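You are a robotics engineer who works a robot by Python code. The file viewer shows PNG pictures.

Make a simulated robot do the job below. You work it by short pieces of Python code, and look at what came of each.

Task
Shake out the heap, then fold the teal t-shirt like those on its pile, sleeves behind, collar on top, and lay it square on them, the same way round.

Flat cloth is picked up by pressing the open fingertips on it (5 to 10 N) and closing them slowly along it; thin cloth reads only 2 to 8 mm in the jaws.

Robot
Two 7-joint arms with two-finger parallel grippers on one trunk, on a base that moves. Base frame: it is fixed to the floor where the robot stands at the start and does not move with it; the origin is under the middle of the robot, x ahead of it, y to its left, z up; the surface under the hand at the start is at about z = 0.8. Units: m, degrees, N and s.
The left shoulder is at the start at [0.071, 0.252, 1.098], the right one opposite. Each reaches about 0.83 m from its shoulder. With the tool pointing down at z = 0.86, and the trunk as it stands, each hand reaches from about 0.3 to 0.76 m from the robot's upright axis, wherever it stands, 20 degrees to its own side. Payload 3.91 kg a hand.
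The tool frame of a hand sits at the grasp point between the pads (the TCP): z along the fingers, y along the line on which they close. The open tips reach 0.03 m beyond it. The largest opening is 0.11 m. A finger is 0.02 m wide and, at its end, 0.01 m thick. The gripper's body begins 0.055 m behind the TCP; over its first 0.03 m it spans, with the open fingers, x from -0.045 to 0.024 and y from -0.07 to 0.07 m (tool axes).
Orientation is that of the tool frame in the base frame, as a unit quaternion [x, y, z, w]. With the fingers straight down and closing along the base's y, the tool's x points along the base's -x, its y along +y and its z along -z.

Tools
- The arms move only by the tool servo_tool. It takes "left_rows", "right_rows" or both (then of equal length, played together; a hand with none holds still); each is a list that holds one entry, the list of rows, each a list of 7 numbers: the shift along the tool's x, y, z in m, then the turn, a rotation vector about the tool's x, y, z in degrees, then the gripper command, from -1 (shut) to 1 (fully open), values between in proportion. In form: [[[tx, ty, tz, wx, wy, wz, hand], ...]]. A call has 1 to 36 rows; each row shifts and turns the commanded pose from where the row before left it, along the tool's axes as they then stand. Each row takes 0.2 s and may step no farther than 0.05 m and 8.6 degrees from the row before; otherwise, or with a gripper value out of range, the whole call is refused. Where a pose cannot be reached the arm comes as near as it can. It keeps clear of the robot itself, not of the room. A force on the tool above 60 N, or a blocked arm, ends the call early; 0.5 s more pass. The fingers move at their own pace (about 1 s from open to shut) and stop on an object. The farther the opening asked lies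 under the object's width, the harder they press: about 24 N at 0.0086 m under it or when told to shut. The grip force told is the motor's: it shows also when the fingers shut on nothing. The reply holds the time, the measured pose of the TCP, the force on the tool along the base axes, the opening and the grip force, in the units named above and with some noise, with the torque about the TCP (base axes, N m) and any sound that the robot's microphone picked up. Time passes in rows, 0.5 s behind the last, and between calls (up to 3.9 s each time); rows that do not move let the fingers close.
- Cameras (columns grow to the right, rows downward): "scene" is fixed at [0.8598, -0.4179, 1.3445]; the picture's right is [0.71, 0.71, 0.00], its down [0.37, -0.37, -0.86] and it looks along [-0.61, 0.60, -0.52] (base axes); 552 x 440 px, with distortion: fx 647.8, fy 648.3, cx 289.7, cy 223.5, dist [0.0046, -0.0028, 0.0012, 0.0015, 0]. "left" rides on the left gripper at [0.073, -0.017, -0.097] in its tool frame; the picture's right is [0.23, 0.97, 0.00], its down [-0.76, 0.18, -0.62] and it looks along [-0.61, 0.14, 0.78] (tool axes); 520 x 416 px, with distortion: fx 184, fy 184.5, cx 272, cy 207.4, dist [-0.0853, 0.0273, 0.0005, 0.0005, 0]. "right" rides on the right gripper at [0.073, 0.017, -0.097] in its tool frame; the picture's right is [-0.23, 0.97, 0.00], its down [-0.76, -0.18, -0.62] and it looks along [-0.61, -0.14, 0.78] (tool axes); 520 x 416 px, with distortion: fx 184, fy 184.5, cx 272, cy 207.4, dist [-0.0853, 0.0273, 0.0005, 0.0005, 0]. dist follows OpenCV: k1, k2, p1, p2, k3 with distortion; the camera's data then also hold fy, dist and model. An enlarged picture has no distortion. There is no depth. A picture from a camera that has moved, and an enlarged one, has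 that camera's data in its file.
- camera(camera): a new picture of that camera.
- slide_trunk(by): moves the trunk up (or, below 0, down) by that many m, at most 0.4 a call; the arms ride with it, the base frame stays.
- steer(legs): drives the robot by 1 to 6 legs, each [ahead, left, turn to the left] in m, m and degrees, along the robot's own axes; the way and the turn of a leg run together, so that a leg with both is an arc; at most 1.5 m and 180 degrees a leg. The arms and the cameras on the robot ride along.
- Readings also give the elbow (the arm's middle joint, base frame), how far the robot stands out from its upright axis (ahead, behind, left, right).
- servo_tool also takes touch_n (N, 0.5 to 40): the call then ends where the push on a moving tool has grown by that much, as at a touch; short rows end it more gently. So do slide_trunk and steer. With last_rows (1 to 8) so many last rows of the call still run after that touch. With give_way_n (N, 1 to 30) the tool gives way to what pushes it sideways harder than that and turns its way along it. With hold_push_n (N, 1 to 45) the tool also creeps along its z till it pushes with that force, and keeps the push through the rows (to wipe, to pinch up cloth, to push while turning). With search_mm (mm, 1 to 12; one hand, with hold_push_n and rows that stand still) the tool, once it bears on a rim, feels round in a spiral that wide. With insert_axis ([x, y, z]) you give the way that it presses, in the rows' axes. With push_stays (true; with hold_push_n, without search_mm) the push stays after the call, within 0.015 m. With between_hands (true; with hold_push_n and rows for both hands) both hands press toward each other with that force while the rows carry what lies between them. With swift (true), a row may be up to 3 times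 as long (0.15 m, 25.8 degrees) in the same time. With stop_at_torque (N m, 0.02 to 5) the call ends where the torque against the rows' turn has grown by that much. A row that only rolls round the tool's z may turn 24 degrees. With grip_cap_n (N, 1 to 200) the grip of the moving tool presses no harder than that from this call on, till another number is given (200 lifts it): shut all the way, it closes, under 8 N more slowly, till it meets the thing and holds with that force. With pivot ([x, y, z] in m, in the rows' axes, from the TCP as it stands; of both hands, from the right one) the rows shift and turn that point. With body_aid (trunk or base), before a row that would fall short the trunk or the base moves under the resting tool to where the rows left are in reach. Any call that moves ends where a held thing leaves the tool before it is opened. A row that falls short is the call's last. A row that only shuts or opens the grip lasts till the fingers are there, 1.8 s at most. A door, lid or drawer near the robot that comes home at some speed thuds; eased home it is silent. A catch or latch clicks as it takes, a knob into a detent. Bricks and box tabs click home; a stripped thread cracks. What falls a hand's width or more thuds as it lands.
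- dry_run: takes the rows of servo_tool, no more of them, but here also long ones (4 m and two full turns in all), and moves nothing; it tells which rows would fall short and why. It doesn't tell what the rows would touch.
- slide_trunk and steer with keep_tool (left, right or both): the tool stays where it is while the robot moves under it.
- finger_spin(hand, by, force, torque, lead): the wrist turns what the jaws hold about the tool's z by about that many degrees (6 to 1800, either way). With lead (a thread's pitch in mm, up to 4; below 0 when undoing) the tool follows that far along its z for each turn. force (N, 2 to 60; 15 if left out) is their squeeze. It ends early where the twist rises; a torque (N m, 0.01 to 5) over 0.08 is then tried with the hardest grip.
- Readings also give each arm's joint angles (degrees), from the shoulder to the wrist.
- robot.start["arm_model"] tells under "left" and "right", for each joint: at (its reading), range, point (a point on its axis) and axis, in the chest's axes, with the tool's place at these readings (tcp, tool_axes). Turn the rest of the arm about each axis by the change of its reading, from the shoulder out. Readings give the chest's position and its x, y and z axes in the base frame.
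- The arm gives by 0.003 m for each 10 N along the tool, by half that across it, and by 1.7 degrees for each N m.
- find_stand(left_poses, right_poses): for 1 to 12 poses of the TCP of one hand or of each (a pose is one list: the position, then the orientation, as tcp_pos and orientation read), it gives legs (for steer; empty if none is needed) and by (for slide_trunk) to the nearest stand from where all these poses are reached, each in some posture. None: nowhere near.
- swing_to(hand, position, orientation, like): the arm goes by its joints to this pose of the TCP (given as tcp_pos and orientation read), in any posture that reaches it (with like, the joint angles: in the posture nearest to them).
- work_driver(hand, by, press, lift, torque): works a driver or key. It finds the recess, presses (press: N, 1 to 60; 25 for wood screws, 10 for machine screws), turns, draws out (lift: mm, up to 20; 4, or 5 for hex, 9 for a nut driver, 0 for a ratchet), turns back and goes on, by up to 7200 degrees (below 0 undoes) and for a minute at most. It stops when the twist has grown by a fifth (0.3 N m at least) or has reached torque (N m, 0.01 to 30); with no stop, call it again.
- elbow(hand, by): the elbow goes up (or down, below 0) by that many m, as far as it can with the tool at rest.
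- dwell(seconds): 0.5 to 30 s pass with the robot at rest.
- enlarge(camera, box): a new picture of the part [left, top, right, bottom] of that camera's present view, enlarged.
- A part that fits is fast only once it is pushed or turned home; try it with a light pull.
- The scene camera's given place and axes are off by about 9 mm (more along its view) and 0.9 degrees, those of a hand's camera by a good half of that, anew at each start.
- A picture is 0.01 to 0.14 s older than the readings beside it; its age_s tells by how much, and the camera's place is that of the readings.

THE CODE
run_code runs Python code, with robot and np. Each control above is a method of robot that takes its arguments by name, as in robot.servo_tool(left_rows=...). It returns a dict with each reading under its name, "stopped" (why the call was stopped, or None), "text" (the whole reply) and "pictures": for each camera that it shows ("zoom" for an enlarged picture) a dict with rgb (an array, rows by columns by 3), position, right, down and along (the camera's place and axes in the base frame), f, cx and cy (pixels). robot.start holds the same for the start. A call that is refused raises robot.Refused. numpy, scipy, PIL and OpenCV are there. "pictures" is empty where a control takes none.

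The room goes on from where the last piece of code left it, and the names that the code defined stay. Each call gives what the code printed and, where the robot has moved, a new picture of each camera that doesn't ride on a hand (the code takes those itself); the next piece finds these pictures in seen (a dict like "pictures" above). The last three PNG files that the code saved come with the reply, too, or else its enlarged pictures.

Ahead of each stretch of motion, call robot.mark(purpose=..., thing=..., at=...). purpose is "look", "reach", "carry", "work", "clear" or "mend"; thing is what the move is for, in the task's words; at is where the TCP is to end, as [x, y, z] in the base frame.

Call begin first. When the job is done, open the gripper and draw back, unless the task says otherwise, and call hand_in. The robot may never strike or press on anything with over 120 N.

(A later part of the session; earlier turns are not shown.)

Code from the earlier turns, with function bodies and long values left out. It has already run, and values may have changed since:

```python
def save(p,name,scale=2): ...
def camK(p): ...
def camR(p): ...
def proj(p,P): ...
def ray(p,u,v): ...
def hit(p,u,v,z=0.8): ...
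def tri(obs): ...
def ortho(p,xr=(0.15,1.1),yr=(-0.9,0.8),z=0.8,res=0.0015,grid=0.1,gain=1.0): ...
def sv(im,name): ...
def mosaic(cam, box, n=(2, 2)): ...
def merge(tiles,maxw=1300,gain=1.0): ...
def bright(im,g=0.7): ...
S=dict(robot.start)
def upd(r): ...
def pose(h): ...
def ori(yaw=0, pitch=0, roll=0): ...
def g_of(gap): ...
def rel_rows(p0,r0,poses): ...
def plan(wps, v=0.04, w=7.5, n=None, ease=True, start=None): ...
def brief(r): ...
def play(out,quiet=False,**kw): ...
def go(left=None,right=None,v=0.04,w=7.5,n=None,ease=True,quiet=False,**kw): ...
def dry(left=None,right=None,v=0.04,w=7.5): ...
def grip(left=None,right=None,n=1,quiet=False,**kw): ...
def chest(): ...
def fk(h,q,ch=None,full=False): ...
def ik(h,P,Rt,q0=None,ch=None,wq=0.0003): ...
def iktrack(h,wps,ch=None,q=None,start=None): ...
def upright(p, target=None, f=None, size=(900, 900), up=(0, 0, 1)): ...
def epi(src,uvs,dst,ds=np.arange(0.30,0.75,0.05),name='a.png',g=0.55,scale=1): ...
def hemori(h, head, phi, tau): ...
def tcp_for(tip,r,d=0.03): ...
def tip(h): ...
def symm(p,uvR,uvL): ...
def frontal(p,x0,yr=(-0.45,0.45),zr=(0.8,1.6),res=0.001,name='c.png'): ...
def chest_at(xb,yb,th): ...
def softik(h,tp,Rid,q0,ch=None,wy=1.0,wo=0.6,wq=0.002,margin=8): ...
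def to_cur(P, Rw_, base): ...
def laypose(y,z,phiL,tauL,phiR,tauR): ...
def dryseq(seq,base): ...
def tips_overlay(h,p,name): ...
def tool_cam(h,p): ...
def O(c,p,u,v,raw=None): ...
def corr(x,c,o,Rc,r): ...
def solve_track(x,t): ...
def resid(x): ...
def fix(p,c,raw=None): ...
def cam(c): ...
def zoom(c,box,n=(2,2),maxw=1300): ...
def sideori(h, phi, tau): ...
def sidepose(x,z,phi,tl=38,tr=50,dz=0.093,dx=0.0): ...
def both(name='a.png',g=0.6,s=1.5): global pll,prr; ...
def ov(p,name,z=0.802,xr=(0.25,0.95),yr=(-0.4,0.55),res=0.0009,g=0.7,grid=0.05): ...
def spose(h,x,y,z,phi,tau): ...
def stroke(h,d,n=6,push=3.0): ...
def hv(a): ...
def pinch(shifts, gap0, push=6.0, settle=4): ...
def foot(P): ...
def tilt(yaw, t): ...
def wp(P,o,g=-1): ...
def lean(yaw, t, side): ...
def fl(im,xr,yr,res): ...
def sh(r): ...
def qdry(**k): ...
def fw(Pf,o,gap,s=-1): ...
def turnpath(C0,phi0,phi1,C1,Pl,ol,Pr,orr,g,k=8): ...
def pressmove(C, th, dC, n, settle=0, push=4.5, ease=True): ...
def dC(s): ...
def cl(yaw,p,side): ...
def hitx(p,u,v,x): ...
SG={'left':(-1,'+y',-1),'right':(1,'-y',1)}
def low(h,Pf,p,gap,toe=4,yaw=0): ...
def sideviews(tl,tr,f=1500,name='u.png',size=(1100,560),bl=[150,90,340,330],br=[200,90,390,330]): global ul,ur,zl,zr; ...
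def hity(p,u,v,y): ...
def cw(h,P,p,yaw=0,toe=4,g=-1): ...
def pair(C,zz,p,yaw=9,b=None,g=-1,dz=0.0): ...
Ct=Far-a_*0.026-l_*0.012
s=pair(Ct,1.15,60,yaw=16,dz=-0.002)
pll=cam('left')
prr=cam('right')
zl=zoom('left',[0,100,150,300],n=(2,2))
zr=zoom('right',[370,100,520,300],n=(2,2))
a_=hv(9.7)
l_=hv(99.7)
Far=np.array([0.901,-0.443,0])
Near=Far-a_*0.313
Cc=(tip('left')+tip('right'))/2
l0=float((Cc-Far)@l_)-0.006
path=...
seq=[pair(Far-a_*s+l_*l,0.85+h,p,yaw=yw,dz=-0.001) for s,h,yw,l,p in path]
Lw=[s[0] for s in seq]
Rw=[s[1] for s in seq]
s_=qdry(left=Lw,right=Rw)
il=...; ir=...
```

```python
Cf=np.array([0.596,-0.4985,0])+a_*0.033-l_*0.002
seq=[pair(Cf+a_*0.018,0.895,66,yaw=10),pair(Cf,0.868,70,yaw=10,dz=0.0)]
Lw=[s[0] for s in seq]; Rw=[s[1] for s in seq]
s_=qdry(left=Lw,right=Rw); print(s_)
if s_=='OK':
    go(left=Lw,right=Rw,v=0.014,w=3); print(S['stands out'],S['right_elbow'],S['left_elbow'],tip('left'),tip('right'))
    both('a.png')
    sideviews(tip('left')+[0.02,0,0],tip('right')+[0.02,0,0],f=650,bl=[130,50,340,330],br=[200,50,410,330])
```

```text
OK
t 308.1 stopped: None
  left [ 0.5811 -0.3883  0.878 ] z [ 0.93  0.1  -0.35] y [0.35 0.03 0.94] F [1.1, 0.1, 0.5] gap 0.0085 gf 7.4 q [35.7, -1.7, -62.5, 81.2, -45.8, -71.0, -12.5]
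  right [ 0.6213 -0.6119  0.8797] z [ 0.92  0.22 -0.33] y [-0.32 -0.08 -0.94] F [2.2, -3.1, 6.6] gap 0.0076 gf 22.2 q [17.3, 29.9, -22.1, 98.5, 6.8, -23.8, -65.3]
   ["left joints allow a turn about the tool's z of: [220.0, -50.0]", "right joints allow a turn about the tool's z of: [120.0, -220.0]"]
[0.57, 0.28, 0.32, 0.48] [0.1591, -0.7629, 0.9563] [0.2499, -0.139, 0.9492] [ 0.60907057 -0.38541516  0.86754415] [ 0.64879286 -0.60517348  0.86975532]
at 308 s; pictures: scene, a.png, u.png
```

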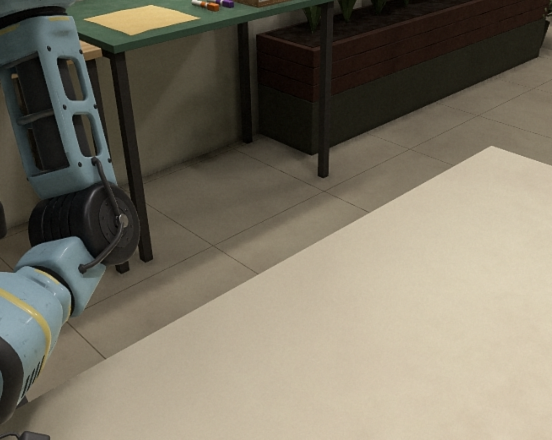

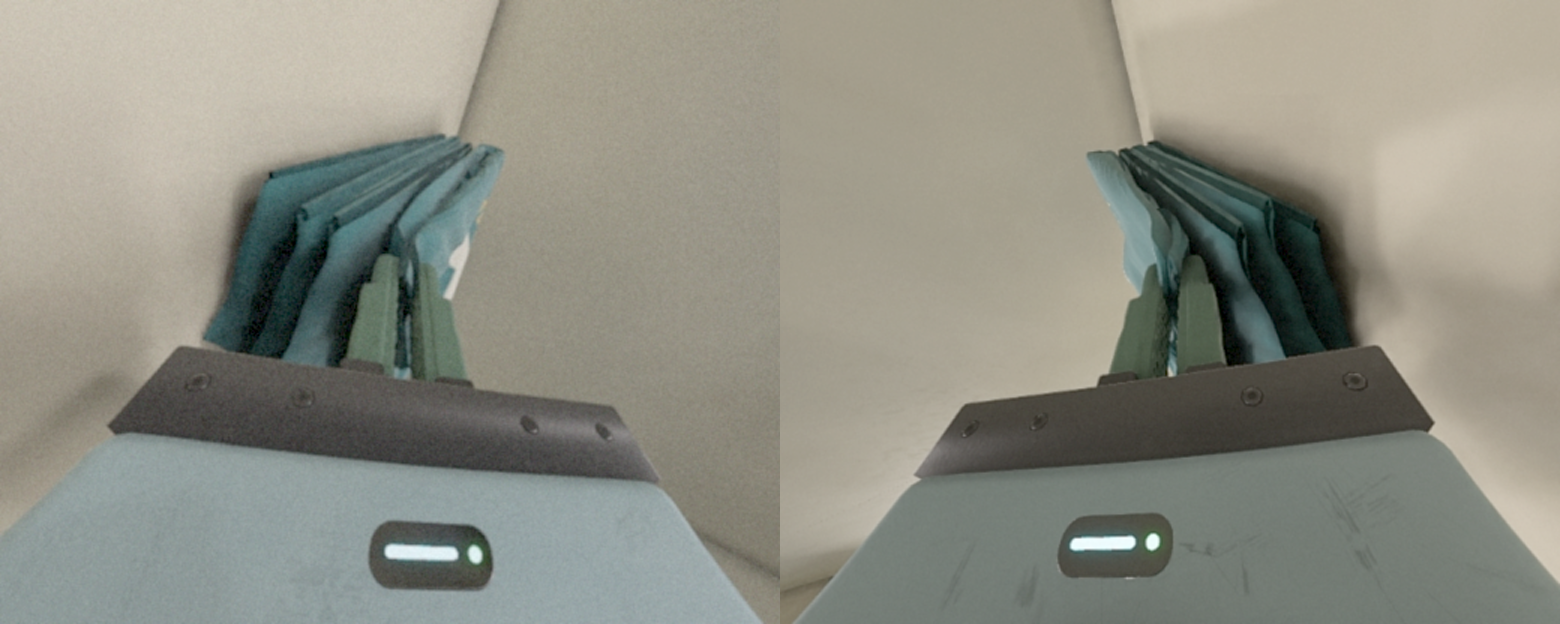

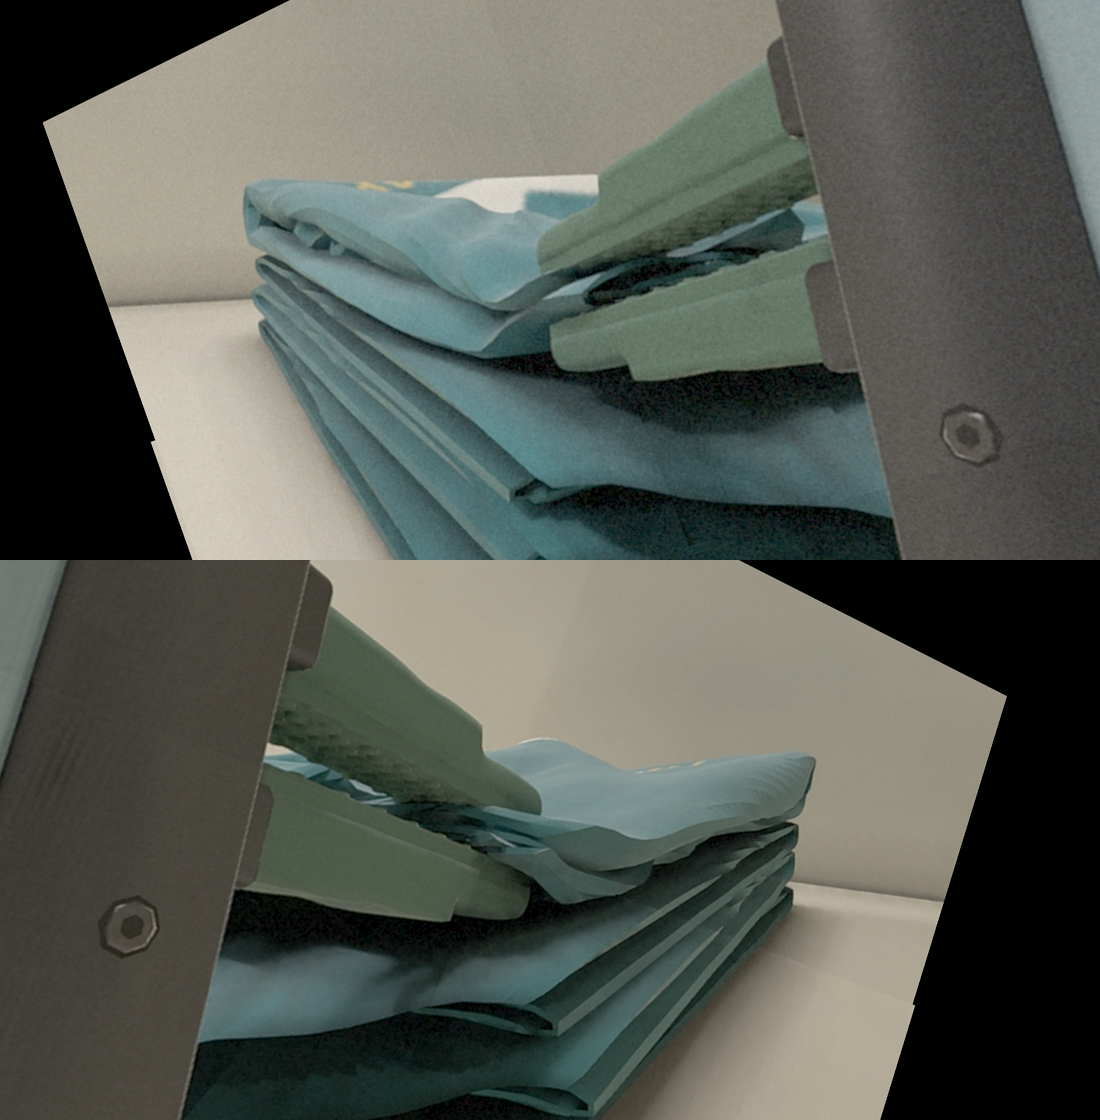

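```python
W={}
for h,up in(('left',0.003),('right',0.004)):
    P,o=pose(h); s=SG[h][2]; Pf=P+o.apply([0,s*S[h+'_finger_gap']/2,0.03])+[0,0,up]
    W[h]=[low(h,Pf+[0,0,0.001],70,0.02,yaw=10),low(h,Pf+[0,0,0.001],70,0.045,yaw=10),low(h,Pf-a_*0.035,70,0.055,yaw=10),low(h,Pf-a_*0.075+[0,0,0.004],70,0.06,yaw=10)]
s_=qdry(left=W['left'],right=W['right']); print(s_)
if s_=='OK':
    robot.mark(purpose='clear',thing='teal t-shirt',at=list(W['right'][-1][0]))
    out=plan(W,v=0.009,w=3)
    for h in out:
        out[h]=[(p,r,max(g,g_of(0.014))) for p,r,g in out[h]]
    play(out); print(S['stands out'],S['right_elbow'])
    sideviews(Cf+l_*0.1+[0,0,0.865],Cf-l_*0.1+[0,0,0.865],f=750,bl=[130,50,340,330],br=[200,50,410,330])
    both('a.png')
```

```text
OK
t 311.0 stopped: None
  left [ 0.5152 -0.3999  0.9101] z [ 0.94  0.09 -0.34] y [0.34 0.04 0.94] F [1.0, 0.3, -0.1] gap 0.0603 gf 0.1 q [29.8, -1.1, -65.7, 94.6, -49.8, -80.0, -17.3]
  right [ 0.5567 -0.6223  0.9116] z [ 0.91  0.23 -0.36] y [-0.34 -0.09 -0.93] F [-0.3, -2.5, 1.5] gap 0.0598 gf 0.0 q [6.1, 35.6, -16.6, 115.2, 7.3, -30.7, -63.5]
   ["left joints allow a turn about the tool's z of: [220.0, -40.0]", "right joints allow a turn about the tool's z of: [120.0, -210.0]"]
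[0.52, 0.28, 0.32, 0.52] [0.1041, -0.7931, 0.9681]
at 311 s; pictures: scene, u.png, a.png
```

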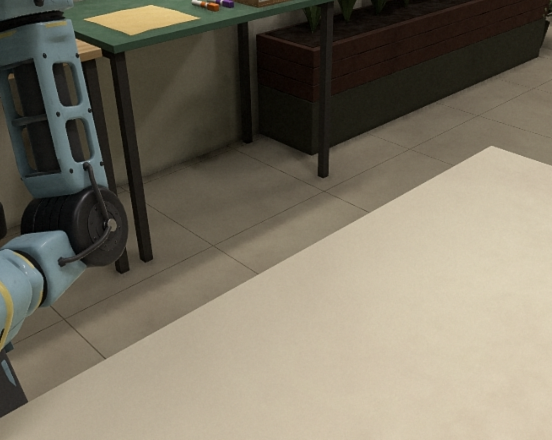

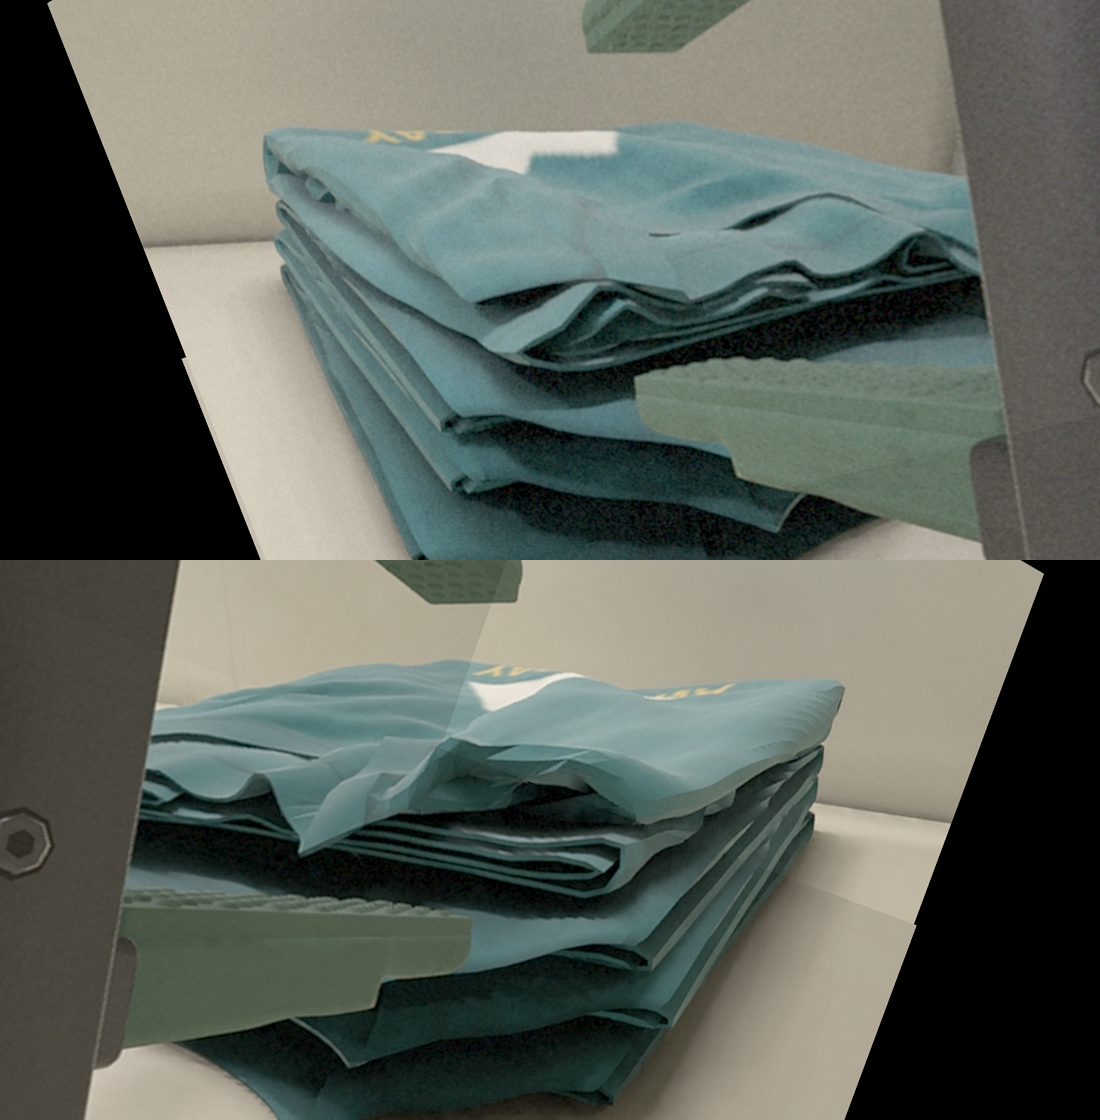

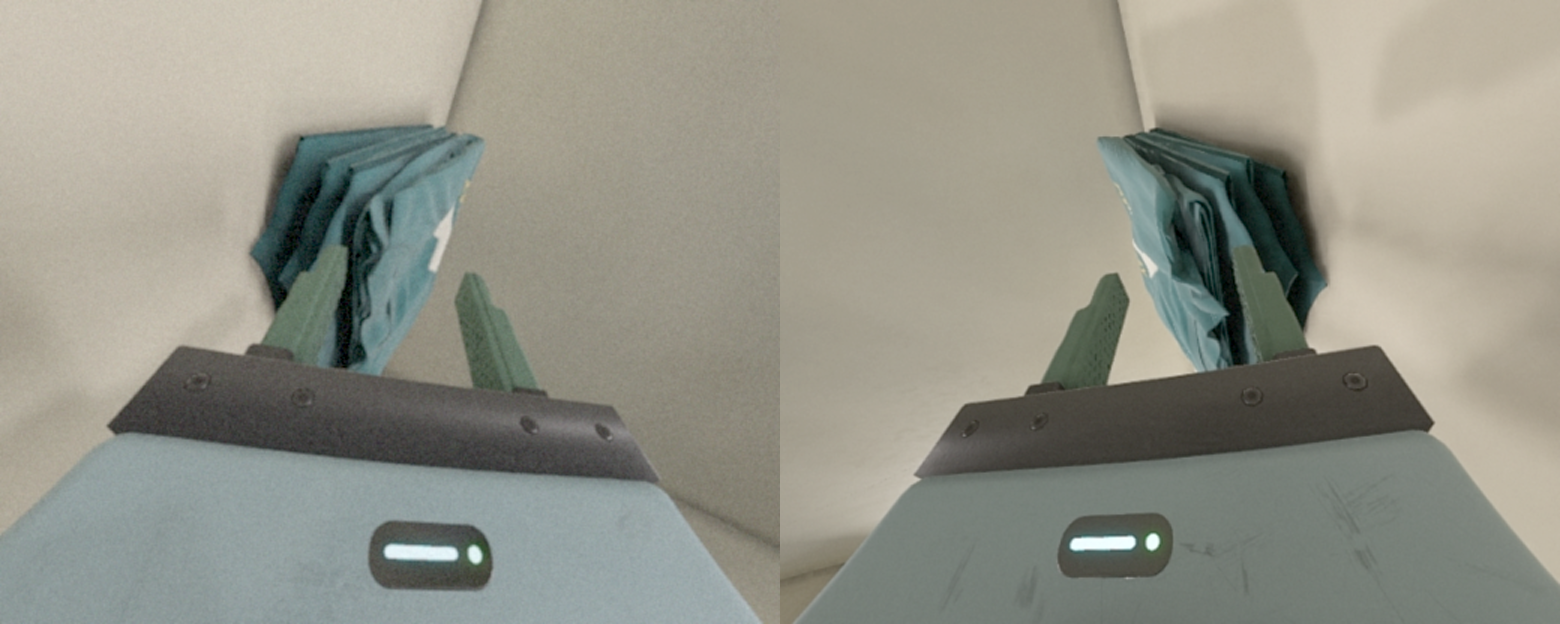

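```python
robot.mark(purpose='clear',thing='teal t-shirt',at=[0.53,-0.52,1.12])
r=upd(robot.steer(legs=[[-0.07,0.08,0]])); print(r['stopped'],S['robot x, y, heading'],S['stands out'])
go_=g_of(0.08)
Lw=[cw('left',tip('left')+[0.01,0,0.08],66,yaw=6,g=go_),cw('left',[0.55,-0.27,1.10],50,yaw=-4,g=go_)]
Rw=[cw('right',tip('right')+[0.01,0,0.08],66,yaw=8,g=go_),cw('right',[0.56,-0.52,1.10],50,yaw=4,g=go_)]
s_=qdry(left=Lw,right=Rw); print(s_)
if s_=='OK':
    go(left=Lw,right=Rw,v=0.035); print(S['stands out'],S['right_elbow'])
    both('a.png')
    il=ov(pll,'o1.png',z=0.875,xr=(0.5,0.98),yr=(-0.70,-0.25),res=0.0006,grid=0.05); ir=ov(prr,'o1.png',z=0.875,xr=(0.5,0.98),yr=(-0.70,-0.25),res=0.0006,grid=0.05)
    sv(np.hstack([il,ir]),'o1.png')
```

```text
None [0.0093, -0.2747, 0.1] [0.52, 0.28, 0.32, 0.52]
OK
t 315.5 stopped: None
  left [ 0.5271 -0.2669  1.1189] z [ 0.76 -0.1  -0.64] y [ 0.64 -0.09  0.77] F [0.4, 0.2, -0.1] gap 0.0785 gf 0.1 q [52.3, -6.0, -36.9, 109.8, -5.3, -102.6, -60.6]
  right [ 0.5384 -0.5237  1.1183] z [ 0.76  0.11 -0.64] y [-0.64 -0.09 -0.77] F [-0.6, -2.3, 1.2] gap 0.0788 gf 0.0 q [49.3, 34.8, -22.2, 121.7, 31.2, -91.2, -60.6]
   ["left joints allow a turn about the tool's z of: [210.0, -20.0]", "right joints allow a turn about the tool's z of: [150.0, -140.0]"]
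[0.58, 0.28, 0.31, 0.51] [0.224, -0.708, 1.041]
at 316 s; pictures: scene, a.png, o1.png
```

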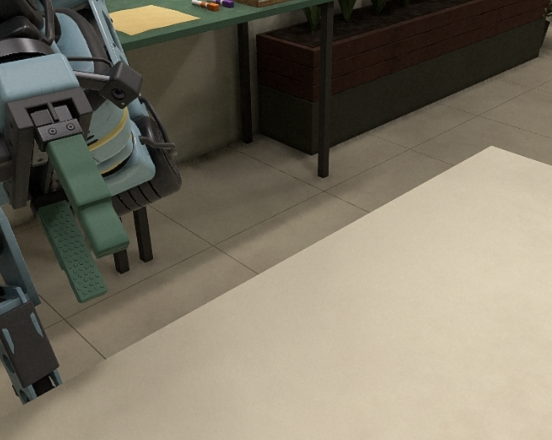

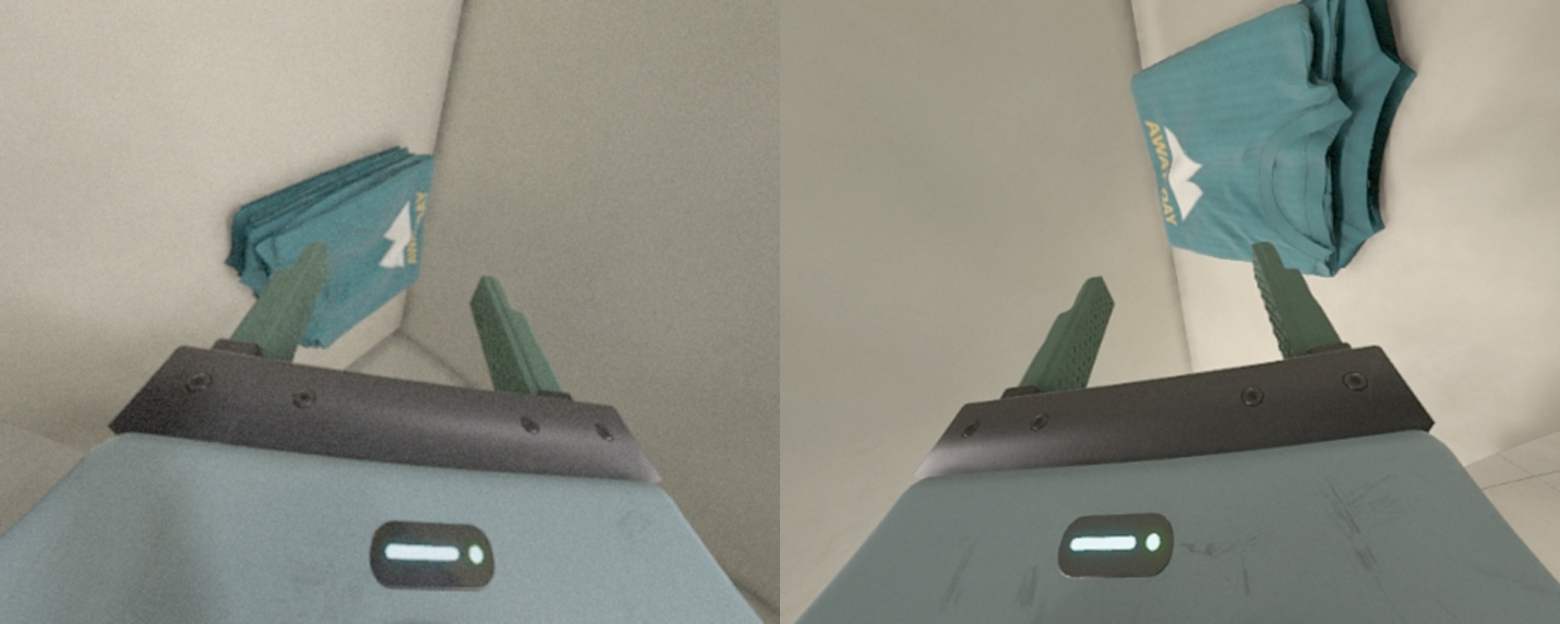

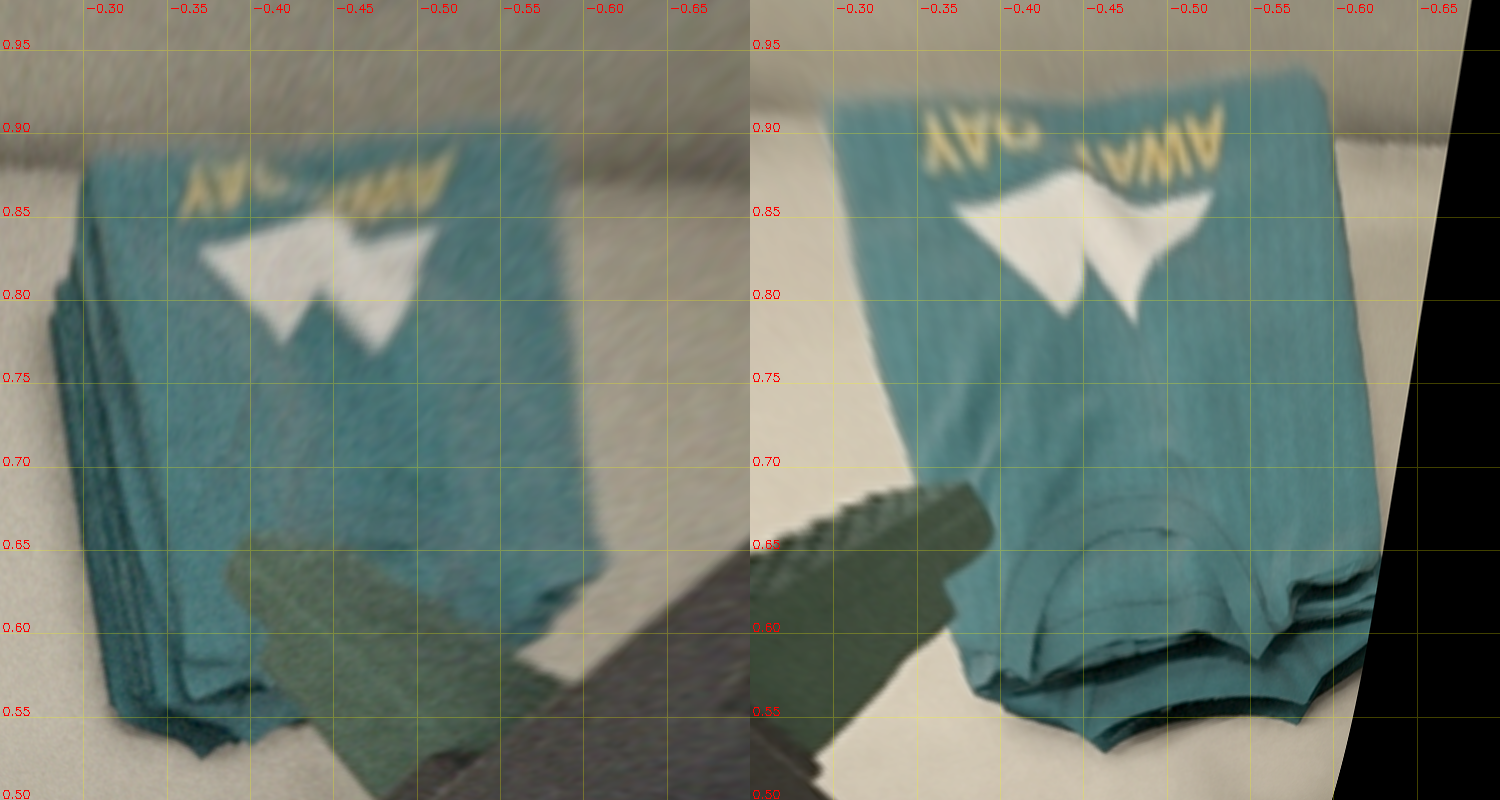

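```python
zl=zoom('left',[140,85,300,245],n=(2,2)); zr=zoom('right',[220,0,440,200],n=(2,2))
Cp=[0.745,-0.47,0.86]
ul=upright(zl,target=Cp,f=1100,size=(1100,700)); ur=upright(zr,target=Cp,f=950,size=(1100,700))
sv(bright(ul['rgb'],0.65),'ul.png'); sv(bright(ur['rgb'],0.65),'ur.png'); print(ul['position'],ur['position'])
```

```text
[ 0.45579712 -0.18612899  1.16825622] [ 0.46176761 -0.60910563  1.16206433]
at 316 s; pictures: ul.png, ur.png
```

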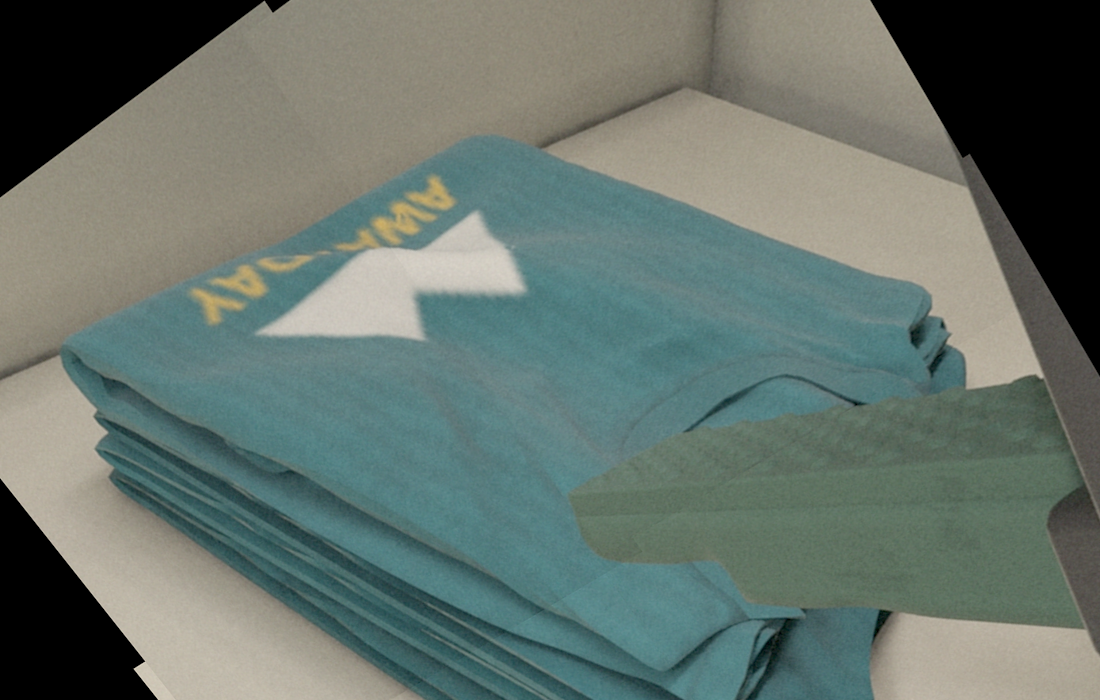

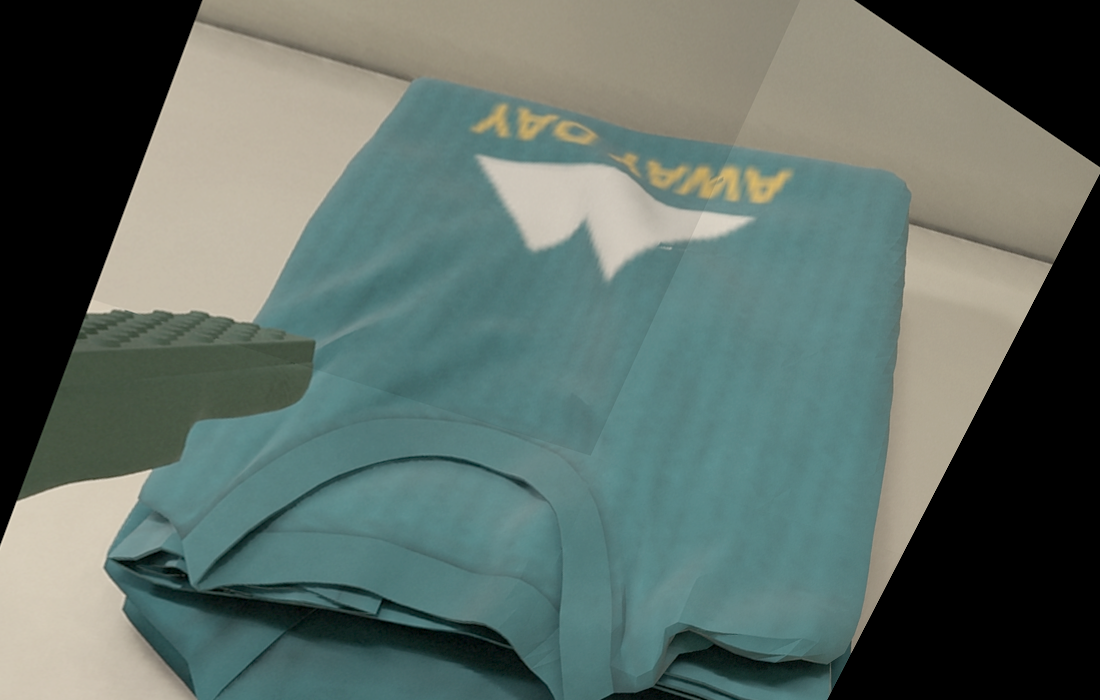

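```python
pts={}
for nm,a,b in[('far-left',(66,342),(418,80)),('far-right',(490,137),(903,180)),('near-left',(664,670),(139,497)),('near-right',(928,298),(845,655)),
  ('collar L',(800,614),(198,587)),('mount L',(256,334),(475,154)),('mount R',(479,210),(756,217)),('peak small',(425,340),(532,252)),('peak big',(526,292),(609,282)),('notch',(415,293),(586,217)),('bump',(365,250),(600,165)),('neck',(790,375),(440,456))]:
    X,e=tri([(ul,*a),(ur,*b)]); pts[nm]=X; print(nm,np.round(X,3),e)
c=np.mean([pts[k] for k in('far-left','far-right','near-left','near-right')],0)
axv=(pts['far-left']+pts['far-right']-pts['near-left']-pts['near-right'])/2
print('centre',np.round(c,3),'heading',np.degrees(np.arctan2(axv[1],axv[0])),'len',np.linalg.norm(axv[:2]),'w far',np.linalg.norm((pts['far-left']-pts['far-right'])[:2]),'w near',np.linalg.norm((pts['near-left']-pts['near-right'])[:2]))
print('pile top shirt far-left now',np.round(hit(ul,96,414,0.845),3),'collar tip',np.round(hit(ur,205,705,0.85),3))
```

```text
far-left [ 0.892 -0.308  0.88 ] [0.0072, 0.0072]
far-right [ 0.922 -0.589  0.873] [0.0078, 0.0078]
near-left [ 0.591 -0.369  0.868] [0.0026, 0.0026]
near-right [ 0.645 -0.628  0.866] [0.0037, 0.0037]
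collar L [ 0.571 -0.417  0.871] [0.0011, 0.0011]
mount L [ 0.843 -0.374  0.875] [0.0067, 0.0067]
mount R [ 0.863 -0.528  0.869] [0.0064, 0.0064]
peak small [ 0.795 -0.434  0.864] [0.0049, 0.0049]
peak big [ 0.778 -0.483  0.875] [0.0046, 0.0046]
notch [ 0.823 -0.45   0.871] [0.0064, 0.0064]
bump [ 0.852 -0.445  0.884] [0.0056, 0.0056]
neck [ 0.63  -0.483  0.908] [0.0044, 0.0044]
centre [ 0.763 -0.473  0.872] heading 9.818127528327873 len 0.292987890268533 w far 0.2829503833763061 w near 0.26441513089638413
pile top shirt far-left now [ 0.868 -0.304  0.845] collar tip [ 0.545 -0.437  0.85 ]
at 316 s; pictures: none, as the robot has not moved
```

Request:
hand_in()

```text
Handed in.
```

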